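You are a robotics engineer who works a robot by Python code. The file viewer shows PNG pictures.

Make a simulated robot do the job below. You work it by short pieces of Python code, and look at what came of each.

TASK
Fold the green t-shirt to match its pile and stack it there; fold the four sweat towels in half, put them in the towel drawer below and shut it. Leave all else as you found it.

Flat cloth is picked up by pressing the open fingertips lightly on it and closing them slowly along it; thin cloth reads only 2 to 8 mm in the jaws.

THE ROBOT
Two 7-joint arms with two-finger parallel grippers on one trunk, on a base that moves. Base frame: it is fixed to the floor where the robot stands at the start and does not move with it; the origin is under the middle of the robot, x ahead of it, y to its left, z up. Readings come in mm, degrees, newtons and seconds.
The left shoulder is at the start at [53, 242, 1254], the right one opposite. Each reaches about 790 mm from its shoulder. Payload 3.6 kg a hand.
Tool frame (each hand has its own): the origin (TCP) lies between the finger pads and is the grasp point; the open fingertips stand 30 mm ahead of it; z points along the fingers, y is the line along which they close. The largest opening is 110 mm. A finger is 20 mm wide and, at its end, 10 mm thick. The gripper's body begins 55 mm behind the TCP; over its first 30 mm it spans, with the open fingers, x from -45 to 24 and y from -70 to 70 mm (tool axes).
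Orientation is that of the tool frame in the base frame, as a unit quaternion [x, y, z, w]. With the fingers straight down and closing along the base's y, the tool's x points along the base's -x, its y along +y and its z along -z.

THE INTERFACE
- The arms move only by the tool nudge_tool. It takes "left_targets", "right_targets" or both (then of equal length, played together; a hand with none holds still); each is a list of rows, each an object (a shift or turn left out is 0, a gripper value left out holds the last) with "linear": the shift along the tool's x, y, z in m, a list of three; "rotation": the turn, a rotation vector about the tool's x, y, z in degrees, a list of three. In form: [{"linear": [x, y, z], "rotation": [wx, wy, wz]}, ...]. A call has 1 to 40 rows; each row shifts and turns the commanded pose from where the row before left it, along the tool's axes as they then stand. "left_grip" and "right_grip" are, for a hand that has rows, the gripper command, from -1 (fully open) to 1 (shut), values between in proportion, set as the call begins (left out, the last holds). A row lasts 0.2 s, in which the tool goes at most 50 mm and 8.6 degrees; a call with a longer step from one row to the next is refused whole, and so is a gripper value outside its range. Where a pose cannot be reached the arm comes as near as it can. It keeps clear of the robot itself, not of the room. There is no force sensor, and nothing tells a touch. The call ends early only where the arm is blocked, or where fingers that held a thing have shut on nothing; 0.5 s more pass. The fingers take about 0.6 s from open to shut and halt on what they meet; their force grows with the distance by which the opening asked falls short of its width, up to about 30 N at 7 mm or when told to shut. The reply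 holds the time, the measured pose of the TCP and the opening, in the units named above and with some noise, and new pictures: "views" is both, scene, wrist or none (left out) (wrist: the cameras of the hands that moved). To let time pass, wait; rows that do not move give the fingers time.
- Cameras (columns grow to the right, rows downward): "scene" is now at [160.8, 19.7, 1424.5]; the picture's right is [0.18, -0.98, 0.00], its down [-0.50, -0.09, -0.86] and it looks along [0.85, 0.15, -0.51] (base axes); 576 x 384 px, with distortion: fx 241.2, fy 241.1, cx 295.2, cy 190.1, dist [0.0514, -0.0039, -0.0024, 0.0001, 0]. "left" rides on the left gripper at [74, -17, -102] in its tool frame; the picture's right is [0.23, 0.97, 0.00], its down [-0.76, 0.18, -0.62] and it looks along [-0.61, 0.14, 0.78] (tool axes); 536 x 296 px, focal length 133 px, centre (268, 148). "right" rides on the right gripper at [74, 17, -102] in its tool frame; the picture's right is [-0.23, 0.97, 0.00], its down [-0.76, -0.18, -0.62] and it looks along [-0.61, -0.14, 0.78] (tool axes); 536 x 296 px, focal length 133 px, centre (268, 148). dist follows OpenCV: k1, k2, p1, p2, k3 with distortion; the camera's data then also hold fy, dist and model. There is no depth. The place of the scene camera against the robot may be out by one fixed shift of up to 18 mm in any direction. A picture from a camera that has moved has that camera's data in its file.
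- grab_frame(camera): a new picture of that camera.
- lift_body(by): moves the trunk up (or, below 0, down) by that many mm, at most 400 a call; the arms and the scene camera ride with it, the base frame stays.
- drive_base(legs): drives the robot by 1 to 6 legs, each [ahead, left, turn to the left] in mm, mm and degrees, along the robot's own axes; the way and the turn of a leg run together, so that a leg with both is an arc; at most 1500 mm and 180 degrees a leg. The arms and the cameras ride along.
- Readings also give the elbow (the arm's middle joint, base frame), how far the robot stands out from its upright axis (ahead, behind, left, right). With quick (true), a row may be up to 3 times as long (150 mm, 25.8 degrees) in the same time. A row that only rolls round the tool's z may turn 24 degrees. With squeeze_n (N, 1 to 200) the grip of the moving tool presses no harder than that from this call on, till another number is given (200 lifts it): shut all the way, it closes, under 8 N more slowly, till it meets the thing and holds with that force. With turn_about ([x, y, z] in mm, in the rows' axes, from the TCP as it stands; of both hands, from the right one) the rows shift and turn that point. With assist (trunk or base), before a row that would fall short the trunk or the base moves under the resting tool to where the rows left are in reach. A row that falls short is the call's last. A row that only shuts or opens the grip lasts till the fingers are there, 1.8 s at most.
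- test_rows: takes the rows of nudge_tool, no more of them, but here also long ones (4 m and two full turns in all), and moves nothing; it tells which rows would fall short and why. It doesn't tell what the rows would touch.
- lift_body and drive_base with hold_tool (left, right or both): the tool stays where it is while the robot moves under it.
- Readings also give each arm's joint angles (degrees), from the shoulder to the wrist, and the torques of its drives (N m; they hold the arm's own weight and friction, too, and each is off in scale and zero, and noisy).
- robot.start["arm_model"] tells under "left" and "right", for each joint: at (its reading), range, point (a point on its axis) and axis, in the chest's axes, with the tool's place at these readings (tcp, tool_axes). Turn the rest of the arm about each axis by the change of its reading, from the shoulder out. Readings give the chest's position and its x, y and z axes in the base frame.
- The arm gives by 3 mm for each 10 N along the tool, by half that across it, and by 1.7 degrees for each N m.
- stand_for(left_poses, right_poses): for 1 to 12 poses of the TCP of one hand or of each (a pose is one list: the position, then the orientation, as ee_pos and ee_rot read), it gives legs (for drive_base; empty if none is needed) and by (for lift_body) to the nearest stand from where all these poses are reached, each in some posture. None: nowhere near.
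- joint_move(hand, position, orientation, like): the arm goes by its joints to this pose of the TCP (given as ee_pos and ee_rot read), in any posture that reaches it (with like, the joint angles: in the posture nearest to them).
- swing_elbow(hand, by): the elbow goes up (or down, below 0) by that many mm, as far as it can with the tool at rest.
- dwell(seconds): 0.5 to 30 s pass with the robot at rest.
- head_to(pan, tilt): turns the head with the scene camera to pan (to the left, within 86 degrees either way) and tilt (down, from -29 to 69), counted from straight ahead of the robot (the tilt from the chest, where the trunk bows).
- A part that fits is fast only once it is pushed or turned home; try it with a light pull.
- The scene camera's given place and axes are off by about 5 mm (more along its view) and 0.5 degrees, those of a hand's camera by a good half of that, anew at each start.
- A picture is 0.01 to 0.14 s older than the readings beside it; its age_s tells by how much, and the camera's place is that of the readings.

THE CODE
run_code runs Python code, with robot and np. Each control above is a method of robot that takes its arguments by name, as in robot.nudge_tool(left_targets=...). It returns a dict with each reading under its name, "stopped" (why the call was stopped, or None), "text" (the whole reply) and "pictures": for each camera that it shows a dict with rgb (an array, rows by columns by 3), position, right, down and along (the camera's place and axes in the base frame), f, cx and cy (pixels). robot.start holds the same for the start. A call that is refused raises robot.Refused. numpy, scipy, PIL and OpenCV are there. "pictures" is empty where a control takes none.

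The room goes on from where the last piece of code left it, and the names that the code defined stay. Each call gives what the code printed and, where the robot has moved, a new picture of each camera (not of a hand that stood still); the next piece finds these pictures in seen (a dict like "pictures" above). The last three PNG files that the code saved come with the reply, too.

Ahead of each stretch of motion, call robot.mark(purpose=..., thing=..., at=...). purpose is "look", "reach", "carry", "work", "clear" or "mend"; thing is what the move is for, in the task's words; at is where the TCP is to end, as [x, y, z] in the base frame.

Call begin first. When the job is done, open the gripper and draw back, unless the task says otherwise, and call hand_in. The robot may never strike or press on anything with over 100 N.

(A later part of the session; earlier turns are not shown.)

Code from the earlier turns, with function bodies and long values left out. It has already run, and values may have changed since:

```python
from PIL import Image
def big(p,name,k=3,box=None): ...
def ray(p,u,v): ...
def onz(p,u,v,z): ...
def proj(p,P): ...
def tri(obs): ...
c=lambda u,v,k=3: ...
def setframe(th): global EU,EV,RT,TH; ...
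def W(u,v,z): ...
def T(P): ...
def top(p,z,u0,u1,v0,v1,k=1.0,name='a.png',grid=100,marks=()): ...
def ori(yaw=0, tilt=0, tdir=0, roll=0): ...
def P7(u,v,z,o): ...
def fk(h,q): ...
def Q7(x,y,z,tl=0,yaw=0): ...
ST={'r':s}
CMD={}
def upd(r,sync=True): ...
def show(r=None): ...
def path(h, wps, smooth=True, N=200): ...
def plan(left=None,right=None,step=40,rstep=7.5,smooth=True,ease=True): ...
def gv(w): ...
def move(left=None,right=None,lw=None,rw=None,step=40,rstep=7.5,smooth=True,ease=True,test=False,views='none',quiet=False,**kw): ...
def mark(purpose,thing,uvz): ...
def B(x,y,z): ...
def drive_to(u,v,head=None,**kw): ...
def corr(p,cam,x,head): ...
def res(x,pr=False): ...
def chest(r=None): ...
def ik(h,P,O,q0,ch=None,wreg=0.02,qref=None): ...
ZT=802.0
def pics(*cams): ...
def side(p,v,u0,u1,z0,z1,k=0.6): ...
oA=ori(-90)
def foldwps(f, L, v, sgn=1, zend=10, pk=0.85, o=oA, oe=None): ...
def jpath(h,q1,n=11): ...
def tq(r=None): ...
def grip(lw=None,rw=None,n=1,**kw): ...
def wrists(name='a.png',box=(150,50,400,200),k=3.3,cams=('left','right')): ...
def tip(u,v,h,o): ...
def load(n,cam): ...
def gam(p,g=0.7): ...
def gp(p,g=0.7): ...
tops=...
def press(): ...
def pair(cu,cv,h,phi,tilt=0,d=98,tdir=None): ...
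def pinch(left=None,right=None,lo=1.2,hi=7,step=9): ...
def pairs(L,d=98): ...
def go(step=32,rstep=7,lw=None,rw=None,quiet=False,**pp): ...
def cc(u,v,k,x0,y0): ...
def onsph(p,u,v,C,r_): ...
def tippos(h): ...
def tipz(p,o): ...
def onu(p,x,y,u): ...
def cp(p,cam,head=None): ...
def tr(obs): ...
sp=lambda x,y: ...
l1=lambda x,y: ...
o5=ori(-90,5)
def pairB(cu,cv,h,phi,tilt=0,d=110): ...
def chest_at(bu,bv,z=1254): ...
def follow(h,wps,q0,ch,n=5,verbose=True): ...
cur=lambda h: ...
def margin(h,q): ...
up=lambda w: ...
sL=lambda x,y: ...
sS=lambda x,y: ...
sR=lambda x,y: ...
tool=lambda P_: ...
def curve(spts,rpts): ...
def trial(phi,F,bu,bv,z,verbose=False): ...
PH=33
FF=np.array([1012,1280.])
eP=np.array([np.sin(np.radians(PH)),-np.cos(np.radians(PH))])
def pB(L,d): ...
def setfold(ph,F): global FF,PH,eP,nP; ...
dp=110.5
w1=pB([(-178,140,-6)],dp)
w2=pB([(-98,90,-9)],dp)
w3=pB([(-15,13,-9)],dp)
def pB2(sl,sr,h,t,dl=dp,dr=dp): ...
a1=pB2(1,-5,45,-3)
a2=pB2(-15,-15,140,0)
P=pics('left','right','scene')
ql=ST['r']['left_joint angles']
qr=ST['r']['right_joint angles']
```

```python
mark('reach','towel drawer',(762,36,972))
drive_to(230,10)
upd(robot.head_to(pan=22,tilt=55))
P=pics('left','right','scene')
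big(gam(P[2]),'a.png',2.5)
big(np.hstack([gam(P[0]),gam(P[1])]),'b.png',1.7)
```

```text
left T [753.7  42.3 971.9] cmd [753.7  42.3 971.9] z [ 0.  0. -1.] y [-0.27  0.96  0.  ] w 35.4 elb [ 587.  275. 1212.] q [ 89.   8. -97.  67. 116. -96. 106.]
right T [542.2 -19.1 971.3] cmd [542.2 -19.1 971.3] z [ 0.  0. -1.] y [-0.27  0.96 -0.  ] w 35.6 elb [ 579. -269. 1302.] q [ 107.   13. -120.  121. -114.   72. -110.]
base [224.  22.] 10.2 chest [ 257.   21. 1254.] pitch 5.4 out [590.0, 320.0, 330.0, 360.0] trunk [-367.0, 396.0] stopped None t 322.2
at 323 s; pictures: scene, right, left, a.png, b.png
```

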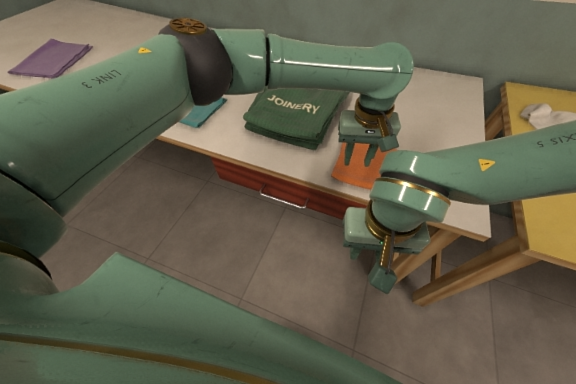

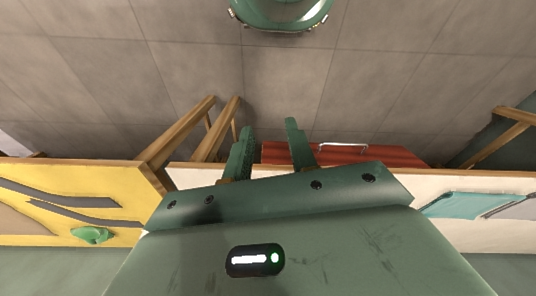

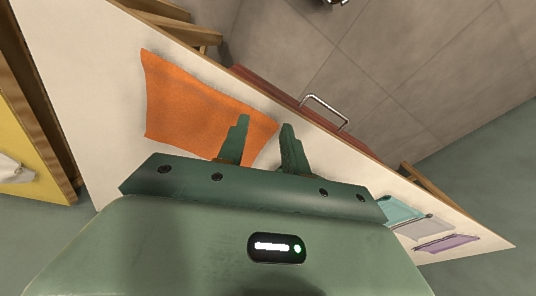

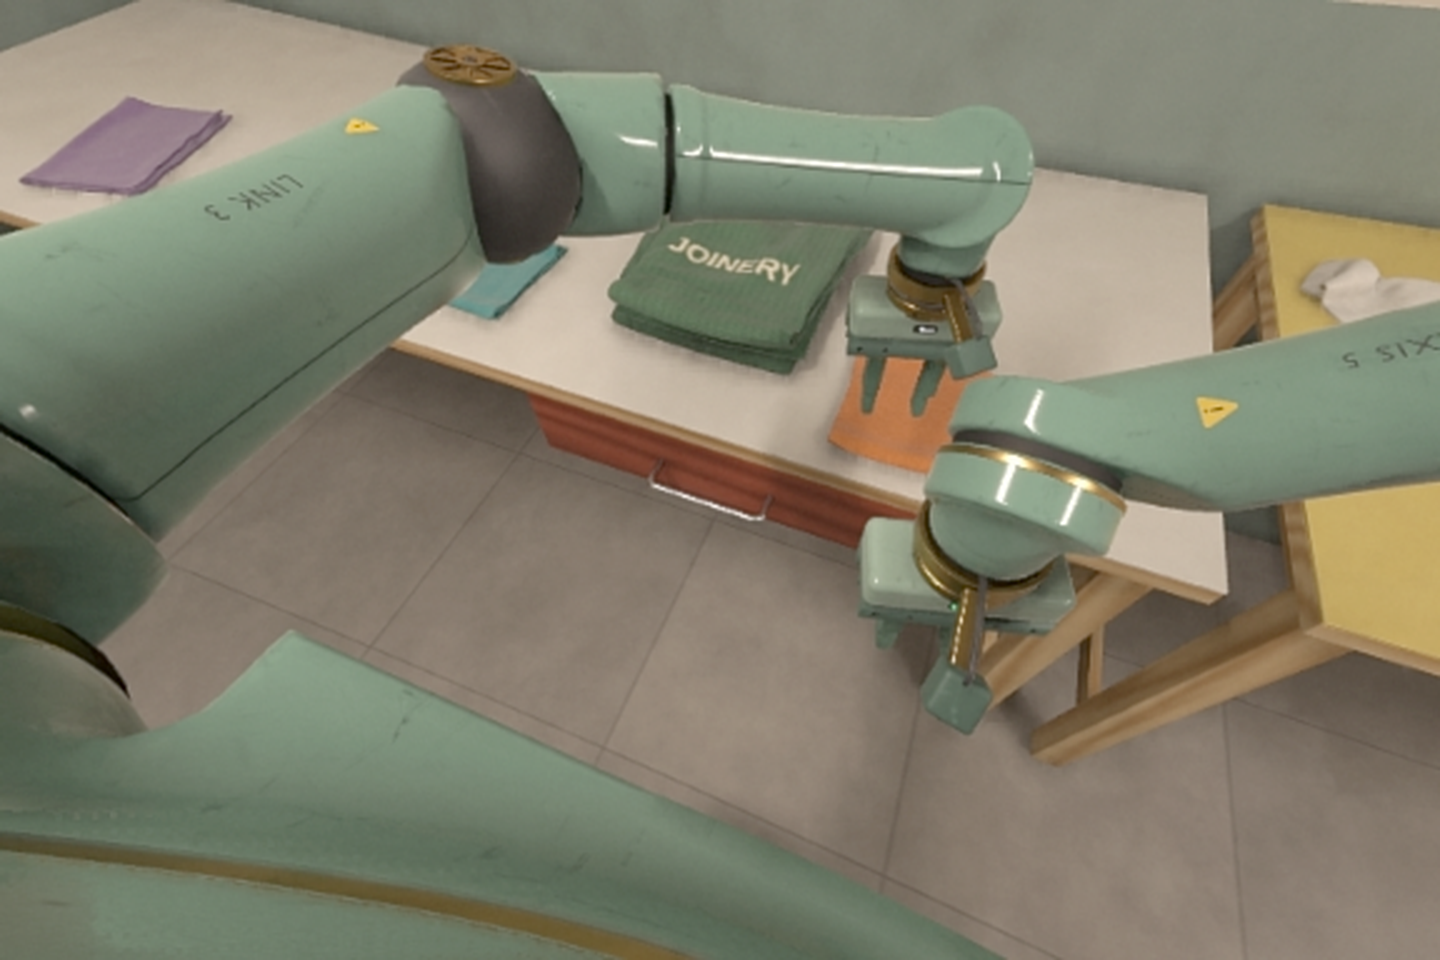

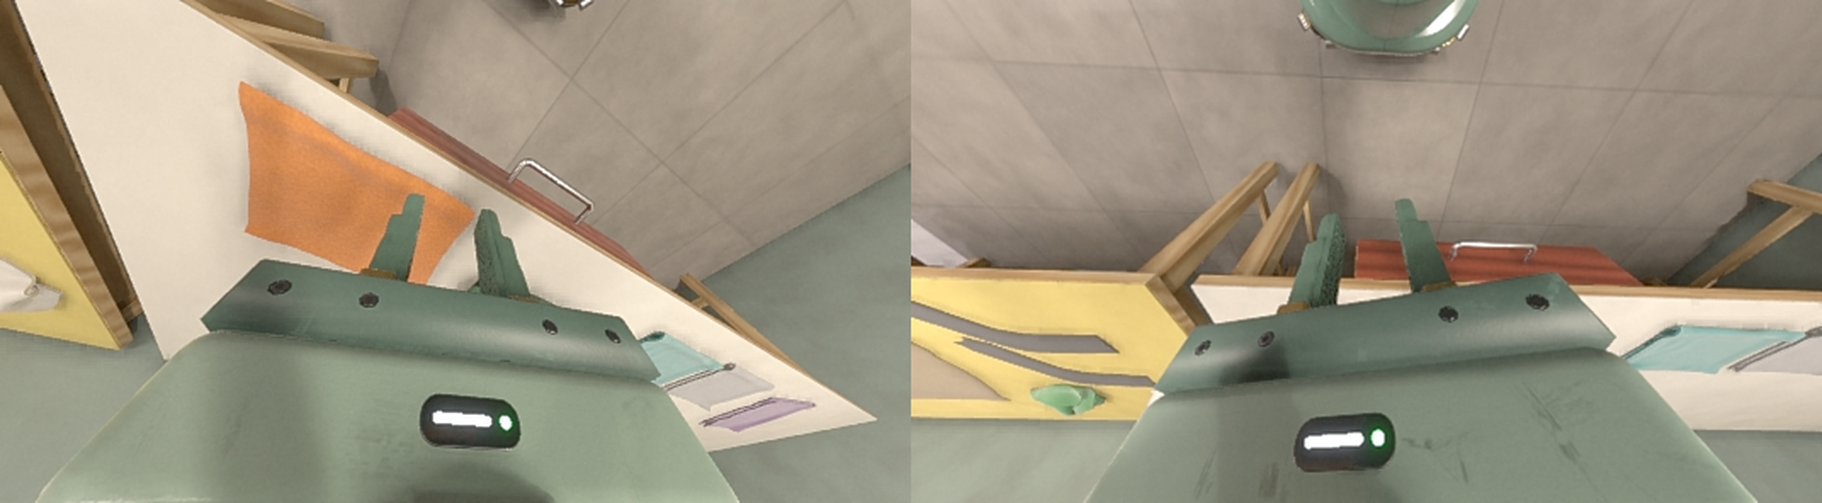

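```python
Ld,Rd,Sd=P
big(gam(Sd),'a.png',10,(200,145,350,225))
big(gam(Ld),'b.png',8,(220,55,400,170))
big(gam(Rd),'c.png',8,(250,125,440,180))
```

```text
at 323 s; pictures: a.png, b.png, c.png
```

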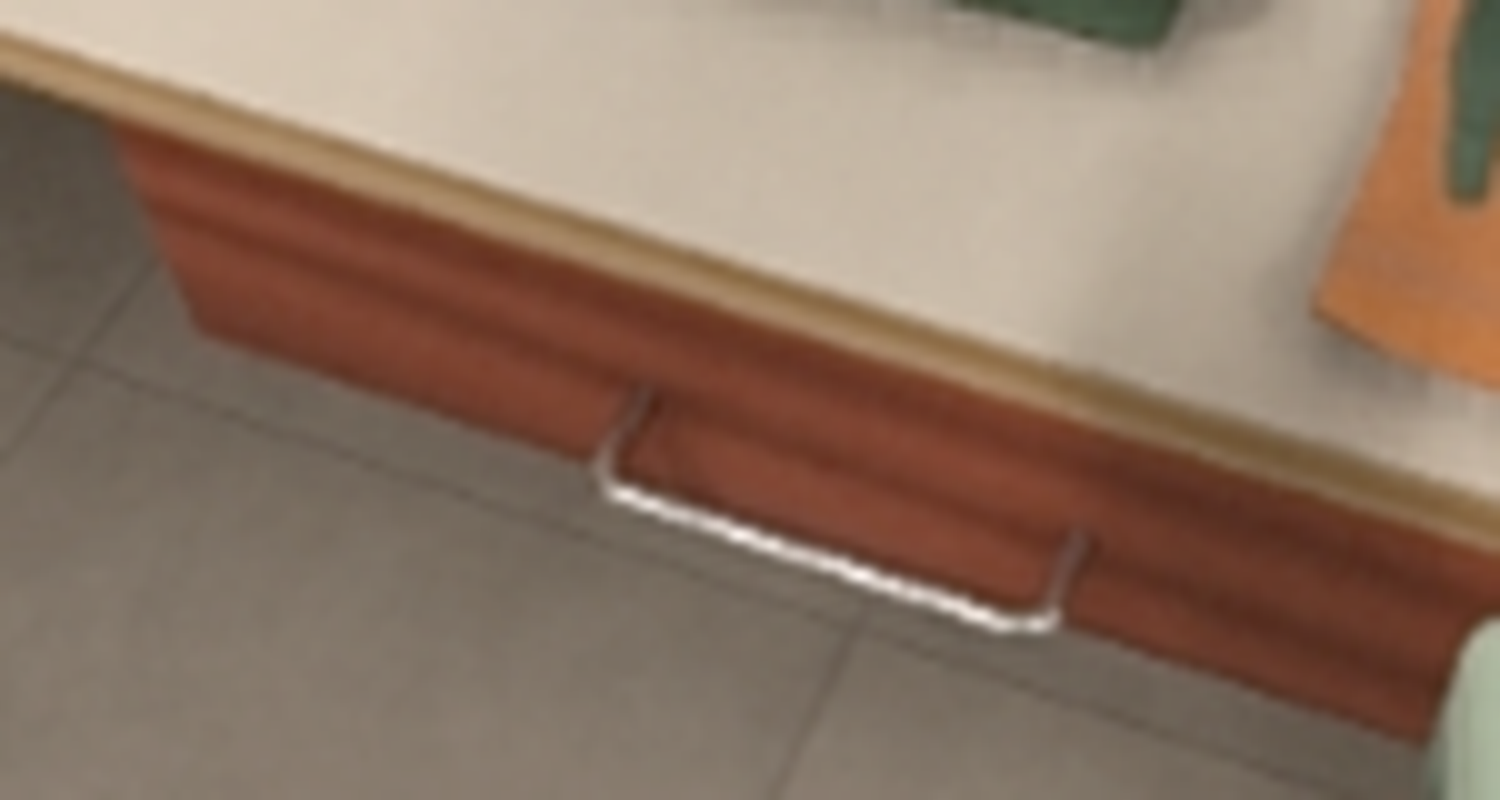

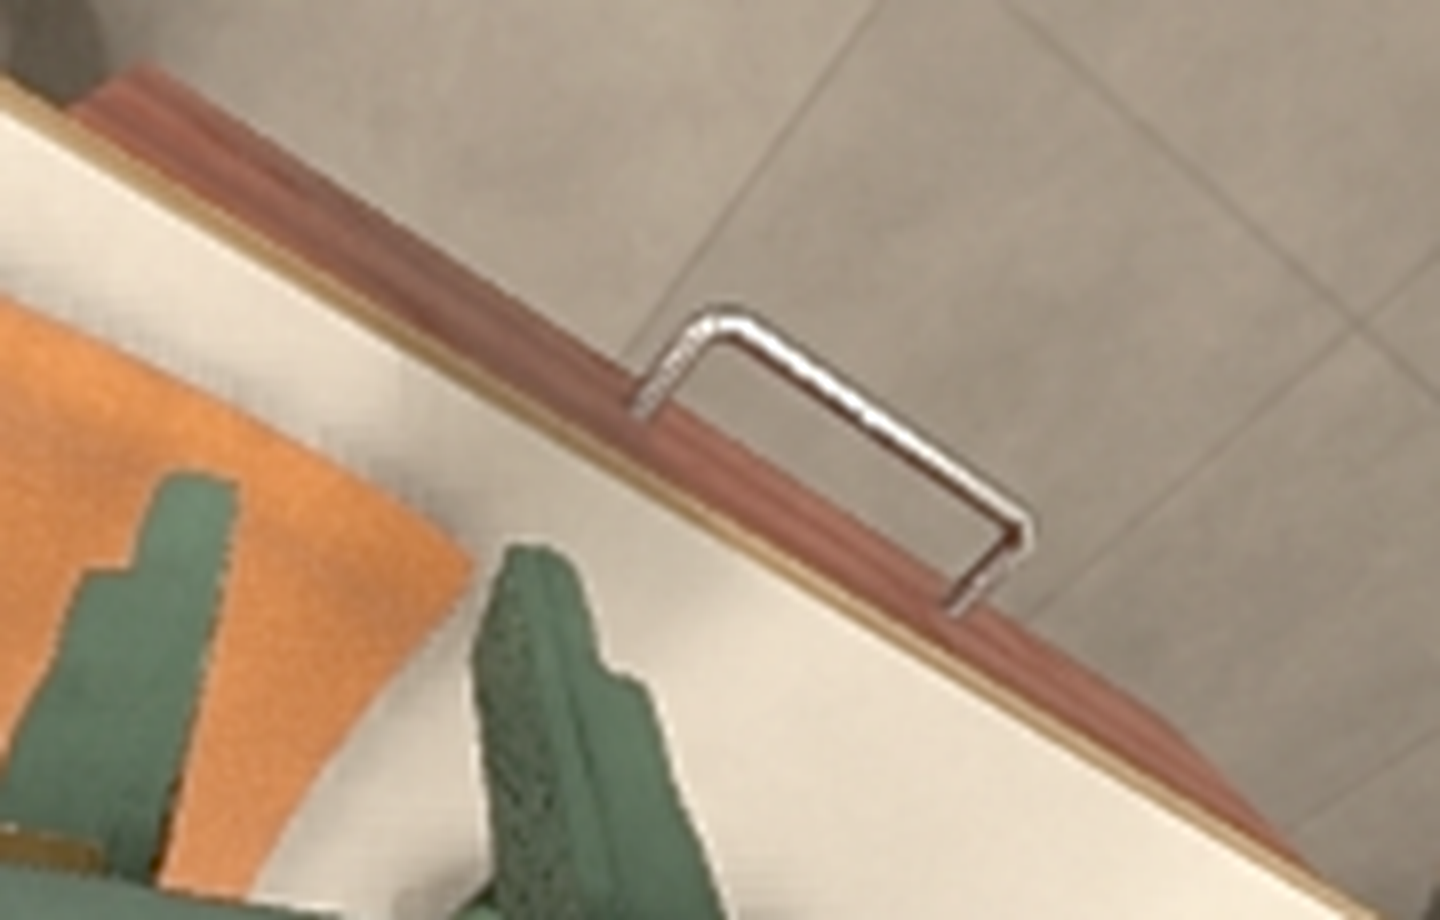

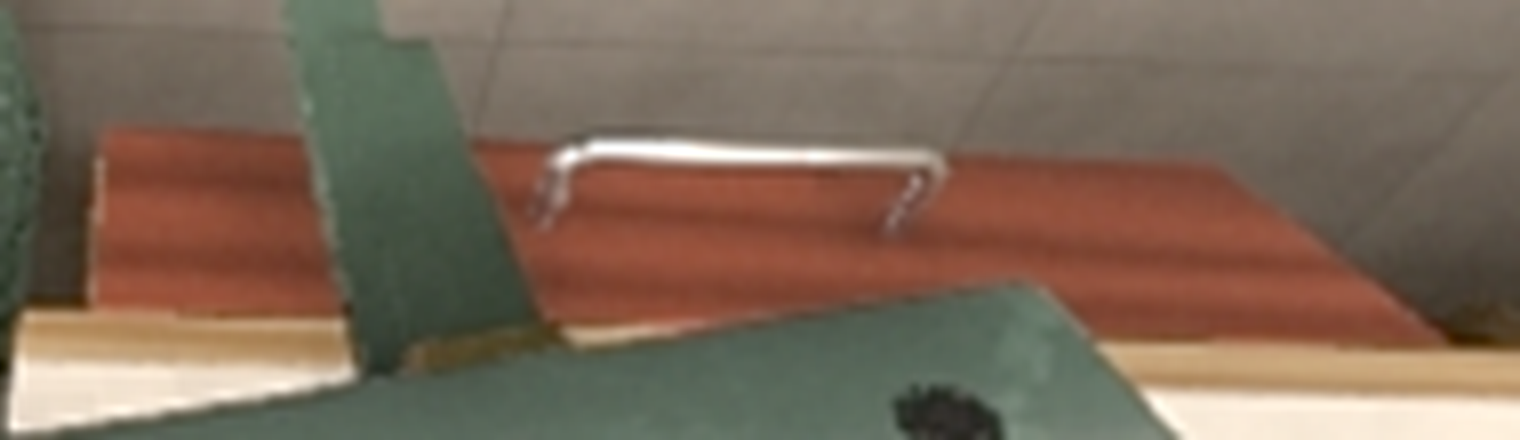

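```python
dS=lambda x,y:(Sd,*cc(x,y,10,200,145)); dL=lambda x,y:(Ld,*cc(x,y,8,220,55)); dR=lambda x,y:(Rd,*cc(x,y,8,250,125))
for nm,ob in dict(bendL=[dS(604,480),dL(1021,528),dR(934,162)],bendR=[dS(1040,625),dL(720,320),dR(568,155)],footL=[dS(645,392),dL(950,612),dR(890,232)],footR=[dS(1081,538),dL(636,414),dR(540,222)],botL=[dS(200,332),dL(1160,715),dR(1216,163)],botR=[dL(148,62),dR(105,128)]).items():
    p_,e_=tri(ob); print(nm,np.round(T(p_),1),e_)
tops([Sd,Ld],ZT+5,740,1040,-200,160,2.2)
```

```text
bendL [735.3 328.4 695.2] [array([-0.4, -0.1]), array([ 0.8, -0. ]), array([-1.2,  0.2])]
bendR [732.1 166.  702.8] [array([-0.1,  0. ]), array([ 0.1, -0. ]), array([-0.1,  0.1])]
footL [776.8 332.5 693.7] [array([-0.3, -0.4]), array([ 0.2, -0.4]), array([-0.4,  0.1])]
footR [773.7 165.8 696.6] [array([ 0.2, -0.2]), array([0.6, 0.3]), array([-0.4, -0.2])]
botL [780.2 537.8 627.2] [array([-0.8, -0.7]), array([ 0.9, -0.7]), array([-1.8,  0.4])]
botR [768.5 -35.9 642.9] [array([0.6, 0.2]), array([-0.4,  0.1])]
at 323 s; pictures: a.png
```

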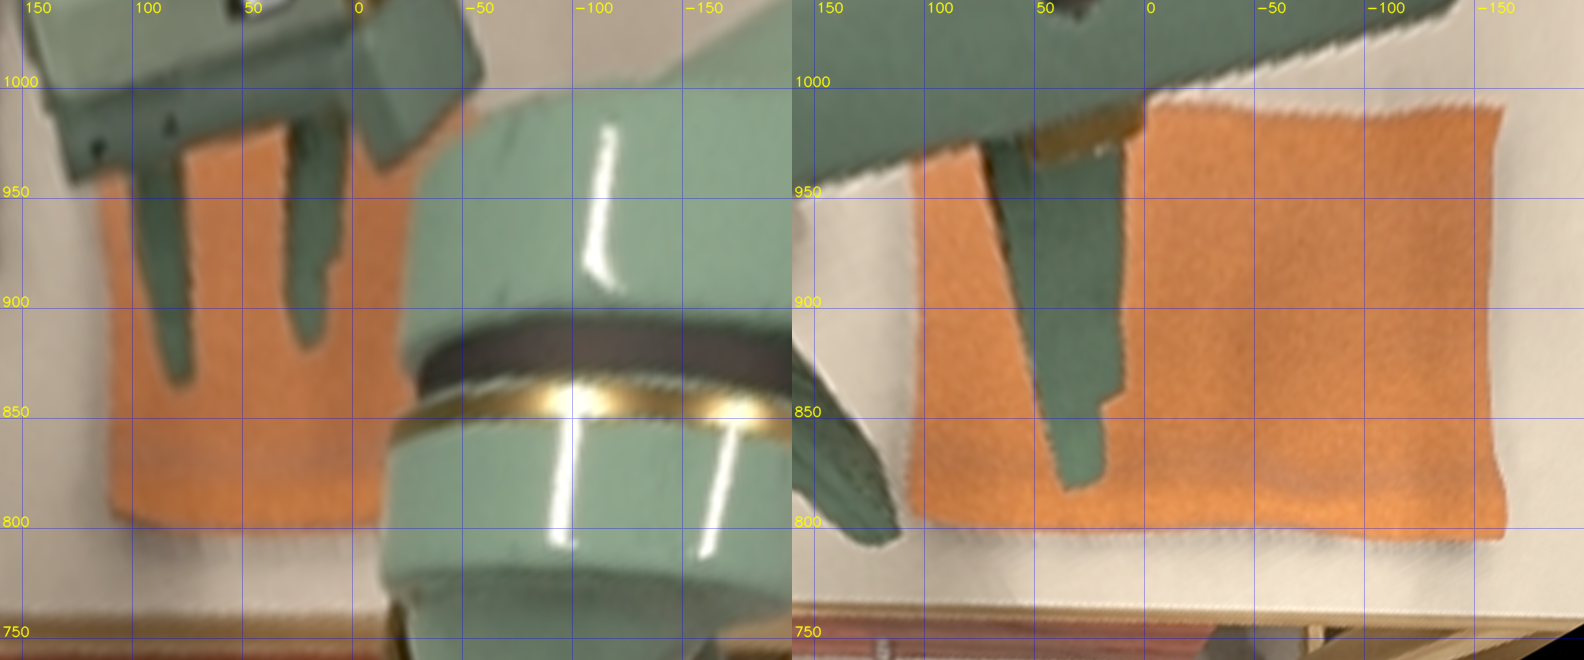

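```python
oh=ori(-90,60); zh=T(oh.apply([0,0,1])); BAR=np.array([731,248,699.]); gt=BAR+22*zh
pre=gt-62*zh
mark('reach','towel drawer handle',tuple(gt-30*zh))
go(left=[tipz((715,160,915),ori(-40,28)),tipz(pre+[0,0,110],oh)],right=[tip(620,-90,185,ori(-40,3)),tip(715,-122,215,o5)],lw=44,rw=60,step=35,rstep=8)
show(upd(robot.lift_body(by=-110)))
Ld2,Sd2=pics('left','scene')
big(gam(Ld2),'a.png',3)
big(gam(Sd2),'b.png',2.5)
```

```text
17 rows: every row is in reach
left T [670.1 247.7 844.2] cmd [670.4 248.  844. ] z [ 0.87 -0.   -0.5 ] y [ 0.5  -0.    0.87] w 44.6 elb [ 484.  464. 1131.] q [  69.   45. -125.  111.    3.  -86.   58.]
right T [ 712.2 -121.9 1047.3] cmd [ 712.4 -122.  1046.9] z [ 0.09  0.   -1.  ] y [1.   0.   0.09] w 59.7 elb [ 548. -361. 1310.] q [ 110.   31. -112.  100. -110.   86.  -49.]
base [224.  22.] 10.2 chest [ 256.   21. 1254.] pitch 5.4 out [540.0, 320.0, 520.0, 450.0] trunk [-367.0, 396.0] stopped None t 327.1
left T [670.6 247.8 735.1] cmd [670.6 247.8 735.1] z [ 0.86  0.   -0.5 ] y [ 0.5  -0.    0.86] w 44.6 elb [371. 485. 928.] q [ 23.  50. -66. 116. -12. -71.  20.]
right T [ 711.9 -121.4  938. ] cmd [ 711.9 -121.4  938. ] z [ 0.09  0.   -1.  ] y [1.   0.   0.09] w 59.7 elb [ 575. -378. 1186.] q [ 112.   35. -107.  108. -116.   91.  -45.]
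base [224.  22.] 10.2 chest [ 290.   21. 1144.] pitch 10.9 out [540.0, 320.0, 540.0, 460.0] trunk [-257.0, 506.0] stopped None t 329.0
at 329 s; pictures: scene, right, left, a.png, b.png
```

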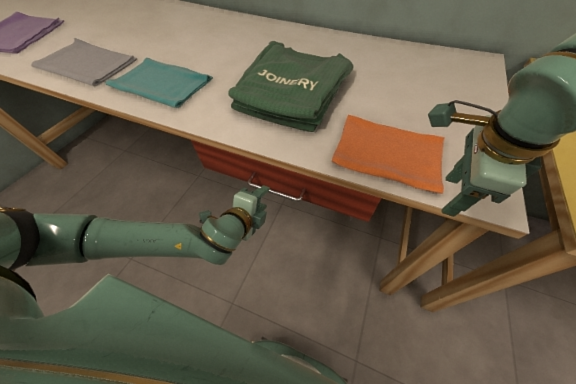

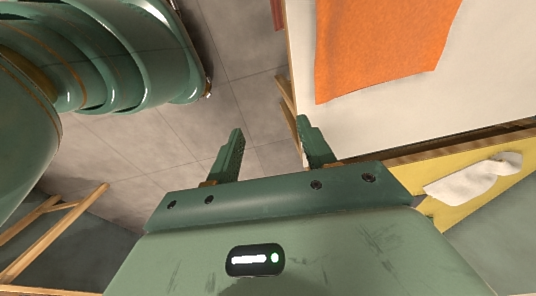

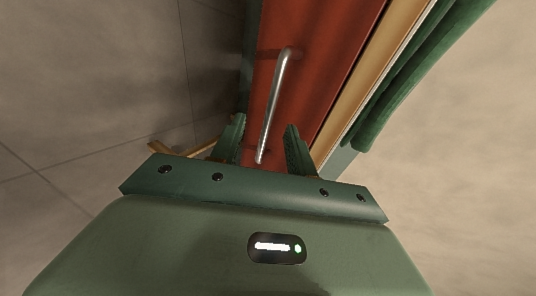

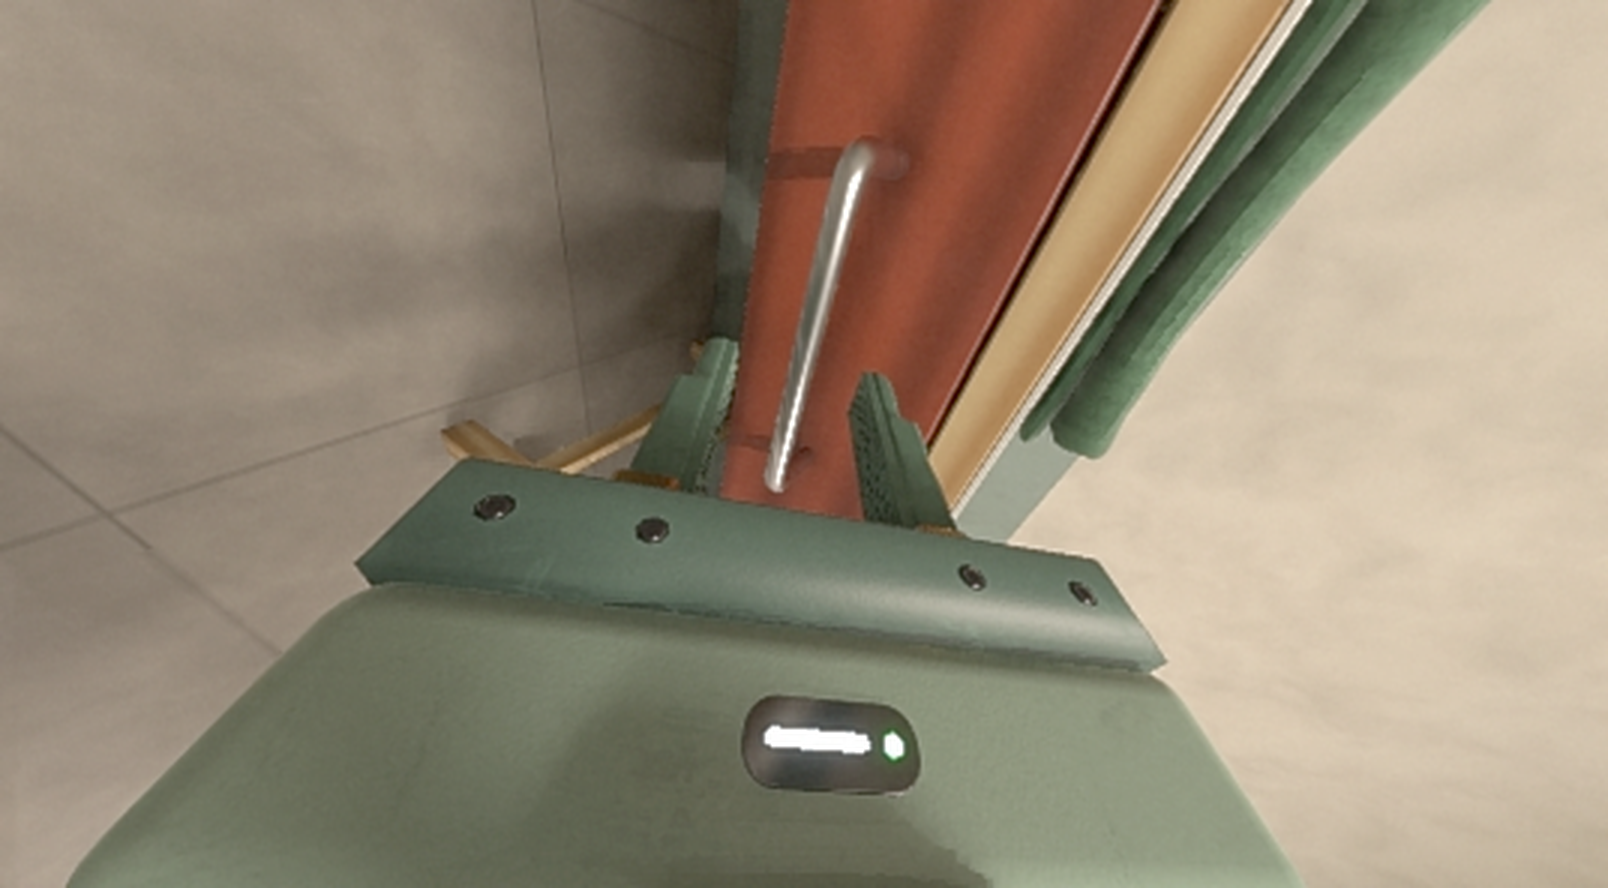

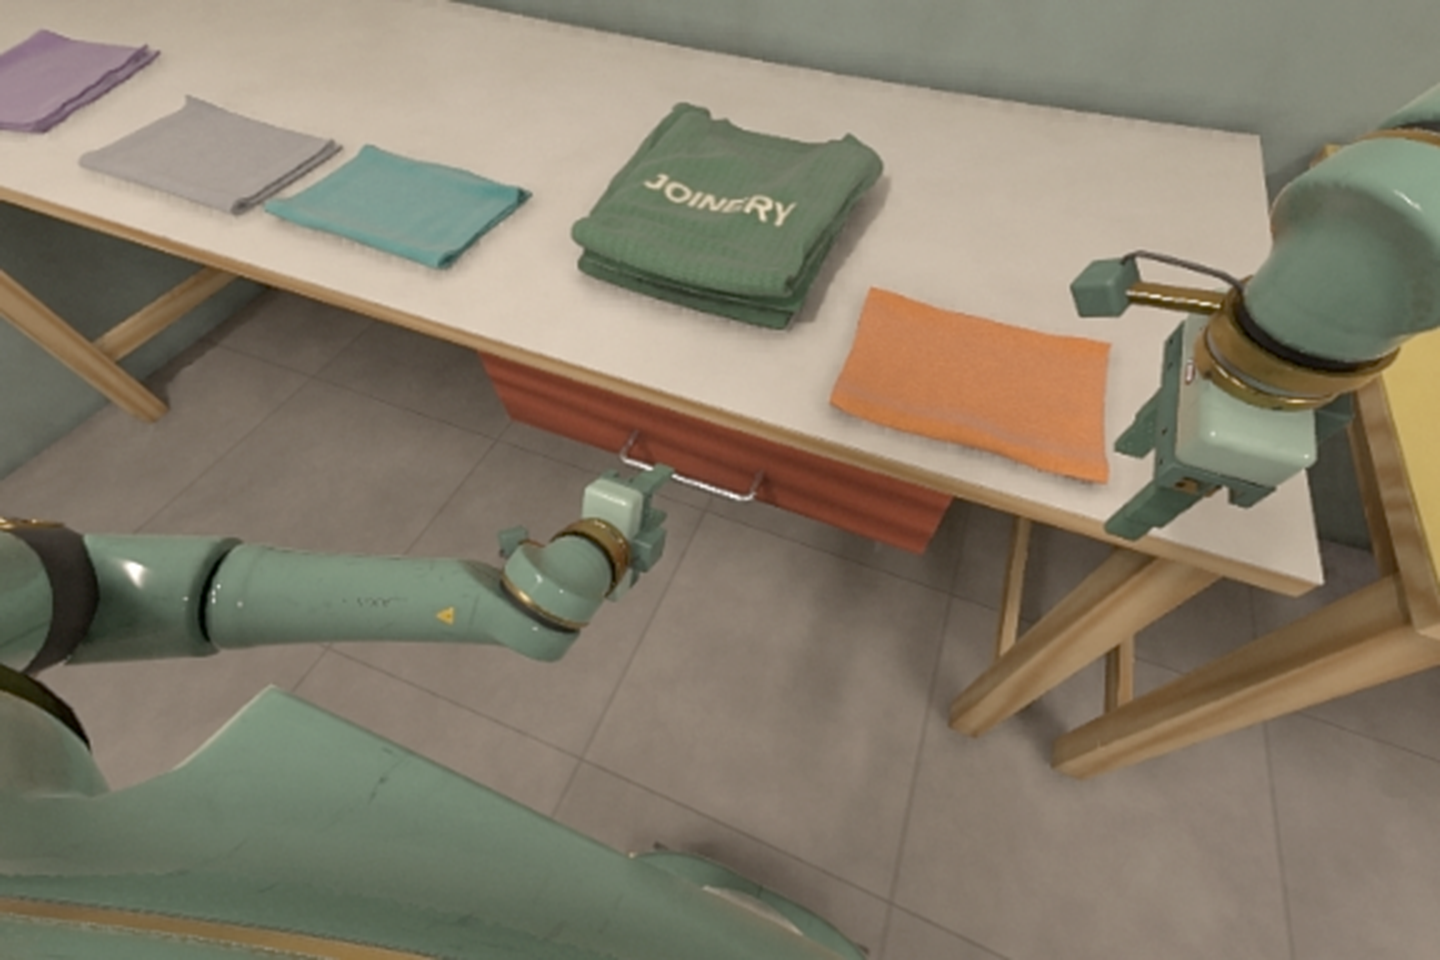

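```python
d2=lambda x,y:(Ld2,*c(x,y,3))
for nm,ob in dict(bendL=[dL(1021,528),d2(862,152)],bendR=[dL(720,320),d2(776,485)],footL=[dL(950,612),d2(903,163)]).items():
    p_,e_=tri(ob); print(nm,np.round(T(p_),1),e_)
Rd2=pics('right'); im=Image.fromarray(gam(Rd2)).resize((1608,888),Image.LANCZOS)
from PIL import ImageDraw
dr=ImageDraw.Draw(im)
for u_ in (324,374,424,474):
    pts_=proj(Rd2,[W(u_,22,z_) for z_ in (500,635,770,900)])*3+1
    dr.line([tuple(p_) for p_ in pts_],fill='yellow'); 
    for p_,z_ in zip(pts_,(500,635,770,900)): dr.text(tuple(p_),f'{u_},{z_}',fill='red')
im.crop((0,0,900,500)).resize((1620,900)).save('a.png')
move(left=[tipz(gt,oh),tipz(gt-[150,0,0],oh),tipz(gt-[330,0,0],oh)],test=True);
```

```text
bendL [735.  316.2 706.2] [array([-0.1, -0.2]), array([ 0.6, -0.4])]
bendR [728.3 159.4 712.3] [array([-0.1, -1.4]), array([ 1.6, -1.3])]
footL [773.6 316.9 710.2] [array([-0.3, -0.5]), array([ 1.4, -0.9])]
12 rows: every row is in reach
at 329 s; pictures: scene, a.png
```

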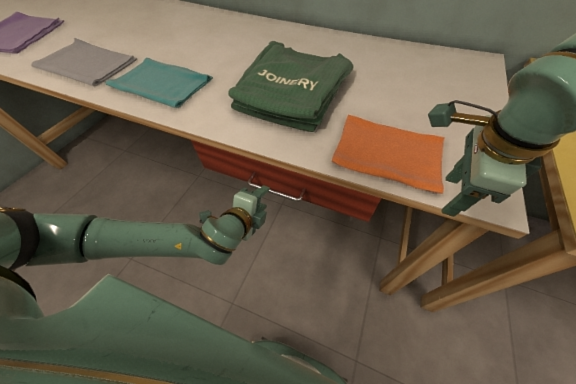

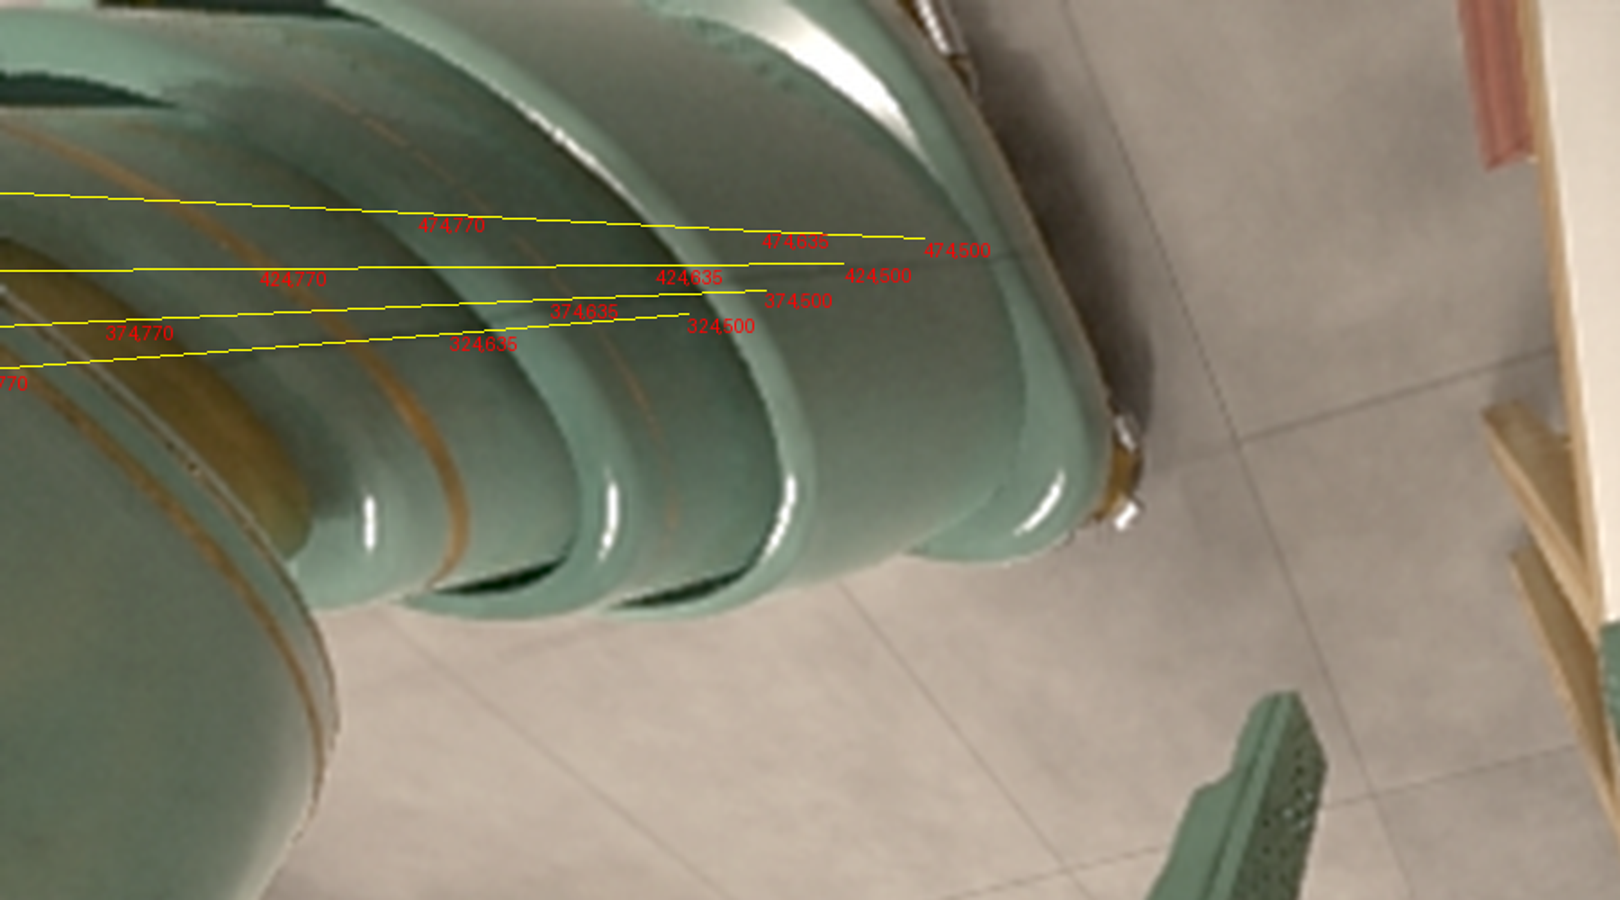

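```python
Pb=[onu(Ld2,*c(x,y,3),731) for x,y in [(850,185),(815,320),(785,440)]]; print(np.round(Pb,1))
zb=np.interp(248,[p_[1] for p_ in Pb][::-1],[p_[2] for p_ in Pb][::-1]); print(zb)
BAR=np.array([731,246,zb]); gt=BAR+22*zh
move(left=[tipz(gt,oh)],step=22,quiet=True)
grip(0,None,squeeze_n=200)
Ld3=pics('left'); big(gam(Ld3),'a.png',5,(160,10,400,200))
```

```text
[[731.  305.6 706.1]
 [731.  254.2 706.3]
 [731.  185.6 707.1]]
706.3229486691206
left T [723.2 245.4 709.6] cmd [724.1 246.  710.3] z [ 0.87 -0.   -0.5 ] y [0.5  0.01 0.87] w 11.9 elb [398. 460. 914.] q [ 29.  44. -66. 104. -13. -62.  18.]
right T [ 712.2 -121.8  937. ] cmd [ 711.9 -121.4  938. ] z [ 0.09  0.   -1.  ] y [1.   0.   0.09] w 59.7 elb [ 575. -378. 1185.] q [ 112.   35. -107.  108. -116.   90.  -45.]
base [224.  22.] 10.2 chest [ 290.   21. 1144.] pitch 10.9 out [540.0, 320.0, 520.0, 470.0] trunk [-257.0, 506.0] stopped None t 331.0
at 331 s; pictures: scene, left, a.png
```

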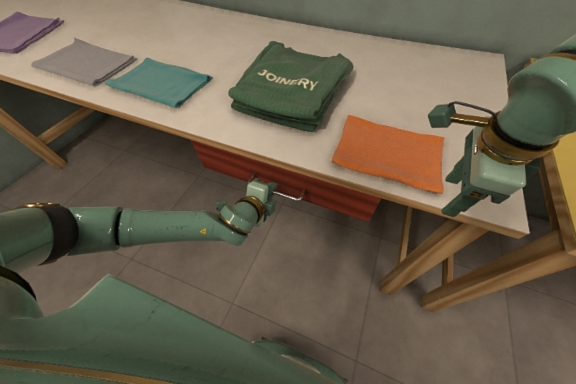

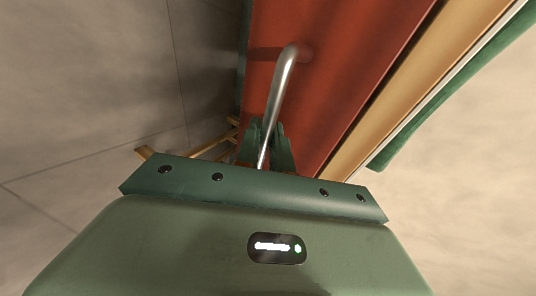

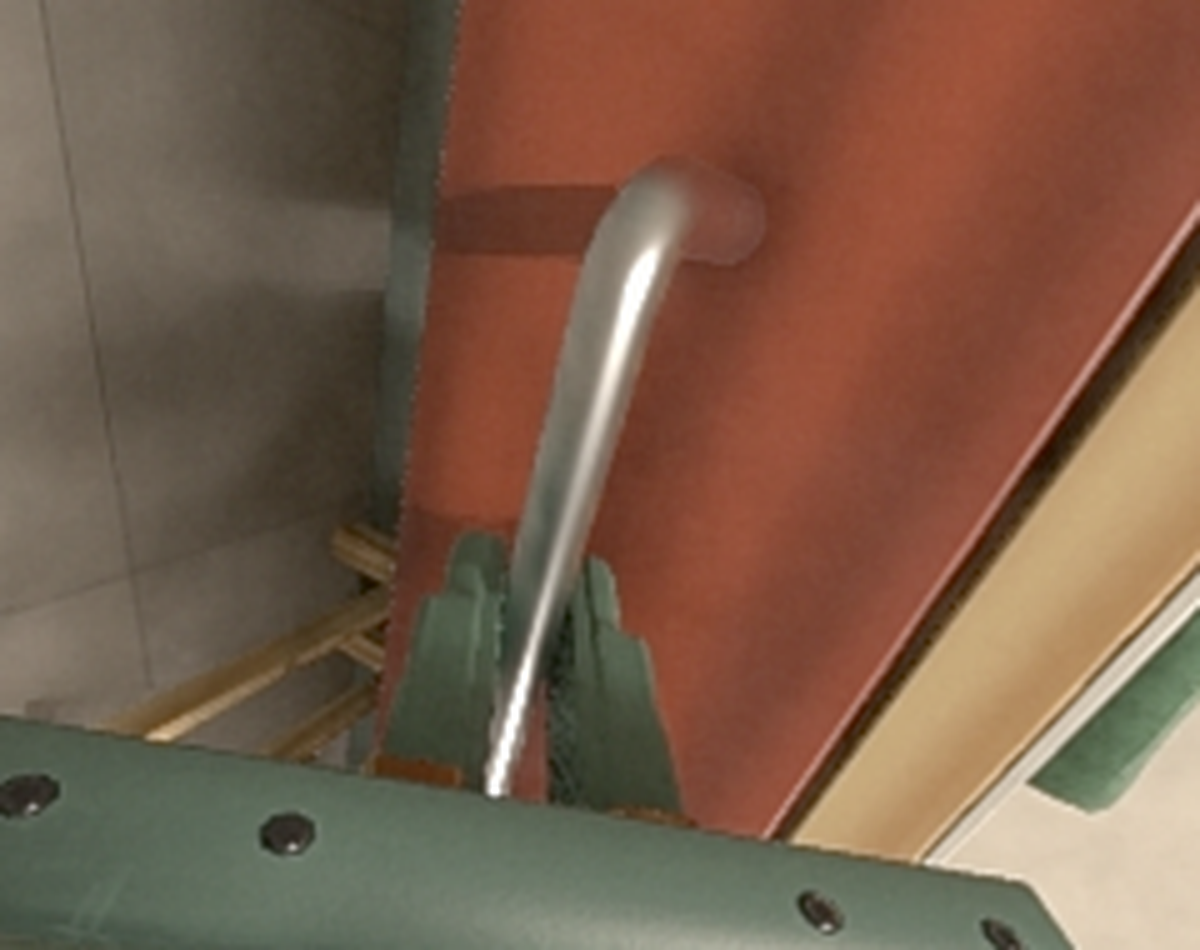

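```python
mark('work','towel drawer',tuple(gt-30*zh-[300,0,0]))
move(left=[tipz(gt-[220,0,0],oh)],step=22)
Ld4,Sd4,Rd4=pics('left','scene','right')
big(gam(Sd4),'a.png',5,(130,110,430,310))
print(ST['r']['left_joint torques'] if 'left_joint torques' in ST['r'] else [k for k in ST['r']])
```

```text
left T [507.7 247.  710.3] cmd [504.1 246.  710.3] z [ 0.87 -0.   -0.49] y [0.49 0.02 0.87] w 11.9 elb [281. 498. 936.] q [ -0.  54. -71. 123. -37. -82.  38.]
right T [ 712.9 -121.8  936.4] cmd [ 711.9 -121.4  938. ] z [ 0.09  0.   -1.  ] y [1.   0.   0.09] w 59.7 elb [ 575. -378. 1186.] q [ 112.   35. -107.  108. -116.   90.  -45.]
base [224.  22.] 10.2 chest [ 291.   21. 1144.] pitch 10.9 out [540.0, 320.0, 550.0, 460.0] trunk [-257.0, 506.0] stopped None t 333.6
[-5.64, 5.99, -4.53, 3.06, 1.1, 0.55, -0.57]
at 334 s; pictures: scene, left, a.png
```

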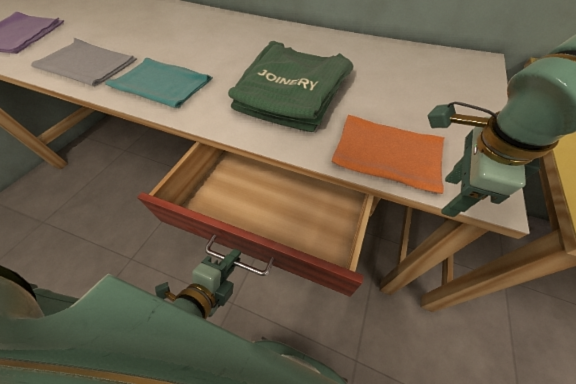

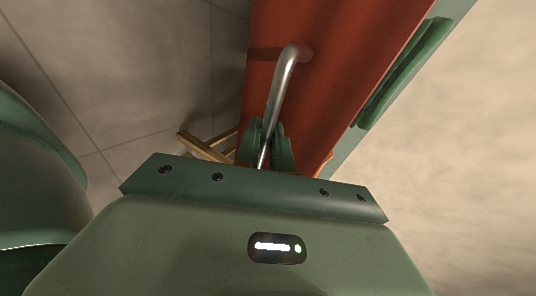

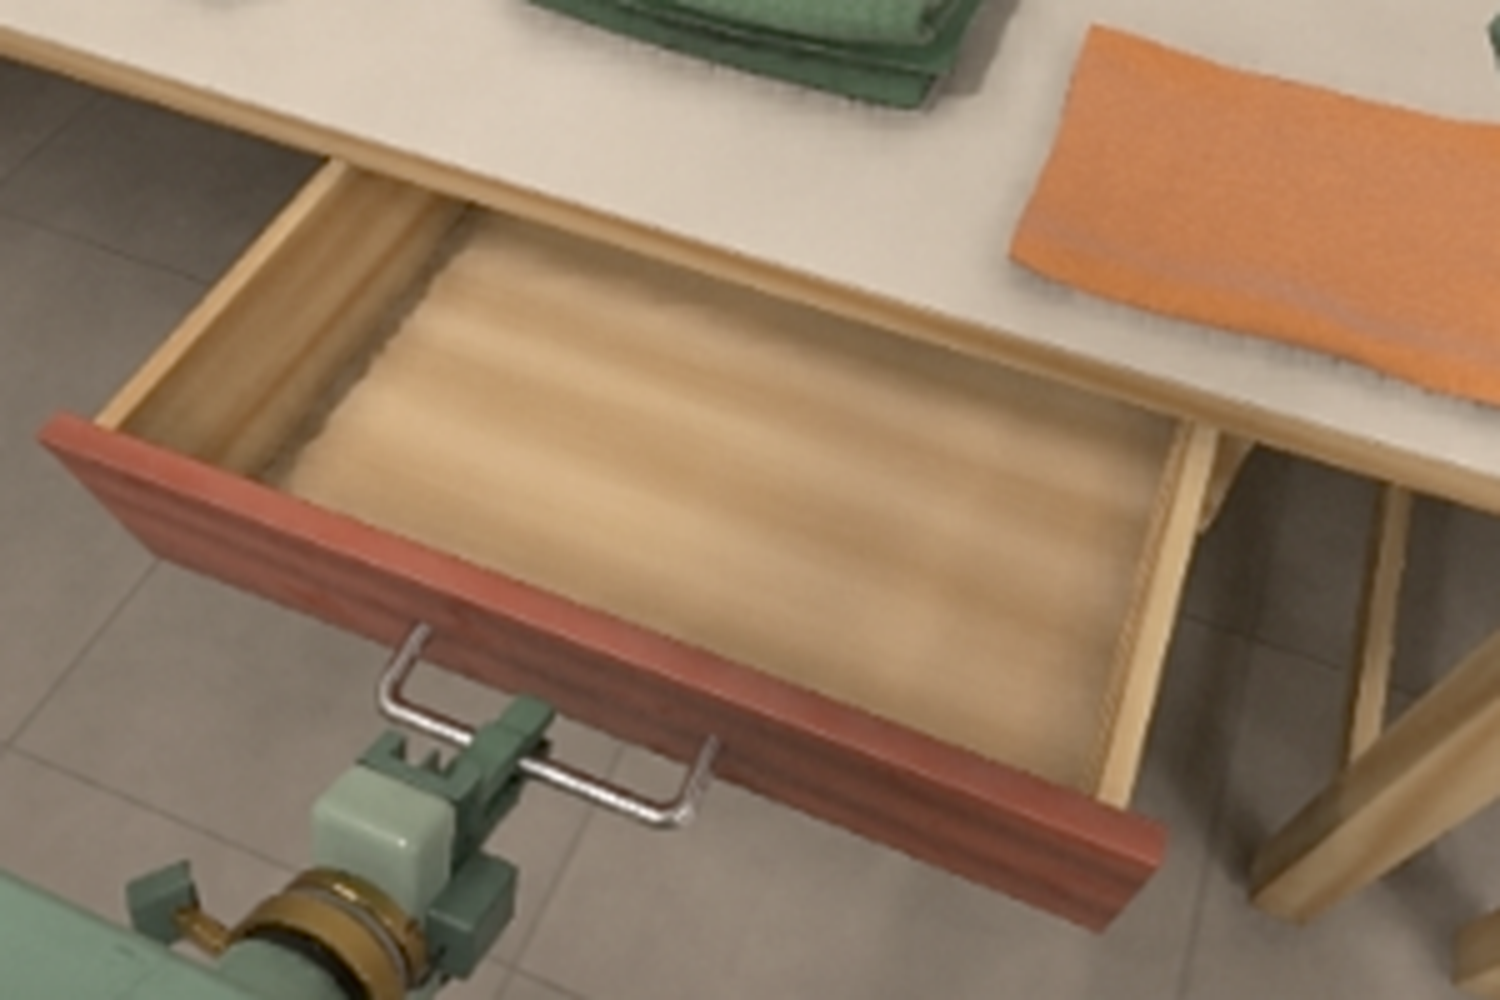

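```python
for pull in (255,285,312):
    r=move(left=[tipz(gt-[pull,0,0],oh)],step=16,quiet=True)
    lag=T(r['left_ee_pos'])[0]-T(CMD['left'][0])[0]; print(pull,round(lag,1),r['left_width'])
    if lag>7: break
show()
Ld5,Sd5,Rd5=pics('left','scene','right')
big(gam(Sd5),'a.png',5,(100,110,400,360))
```

```text
255 4.4 11.9
285 3.3 11.9
312 4.1 11.9
left T [416.2 246.8 710.7] cmd [412.1 246.  710.3] z [ 0.87  0.   -0.49] y [0.49 0.02 0.87] w 11.9 elb [240. 498. 946.] q [-12.  54. -76. 122. -49. -90.  48.]
right T [ 712.8 -121.8  936.6] cmd [ 711.9 -121.4  938. ] z [ 0.09  0.   -1.  ] y [1.   0.   0.09] w 59.7 elb [ 575. -379. 1185.] q [ 112.   35. -107.  108. -116.   91.  -45.]
base [224.  22.] 10.2 chest [ 290.   21. 1143.] pitch 10.9 out [540.0, 320.0, 550.0, 470.0] trunk [-257.0, 506.0] stopped None t 336.0
at 336 s; pictures: scene, left, a.png
```

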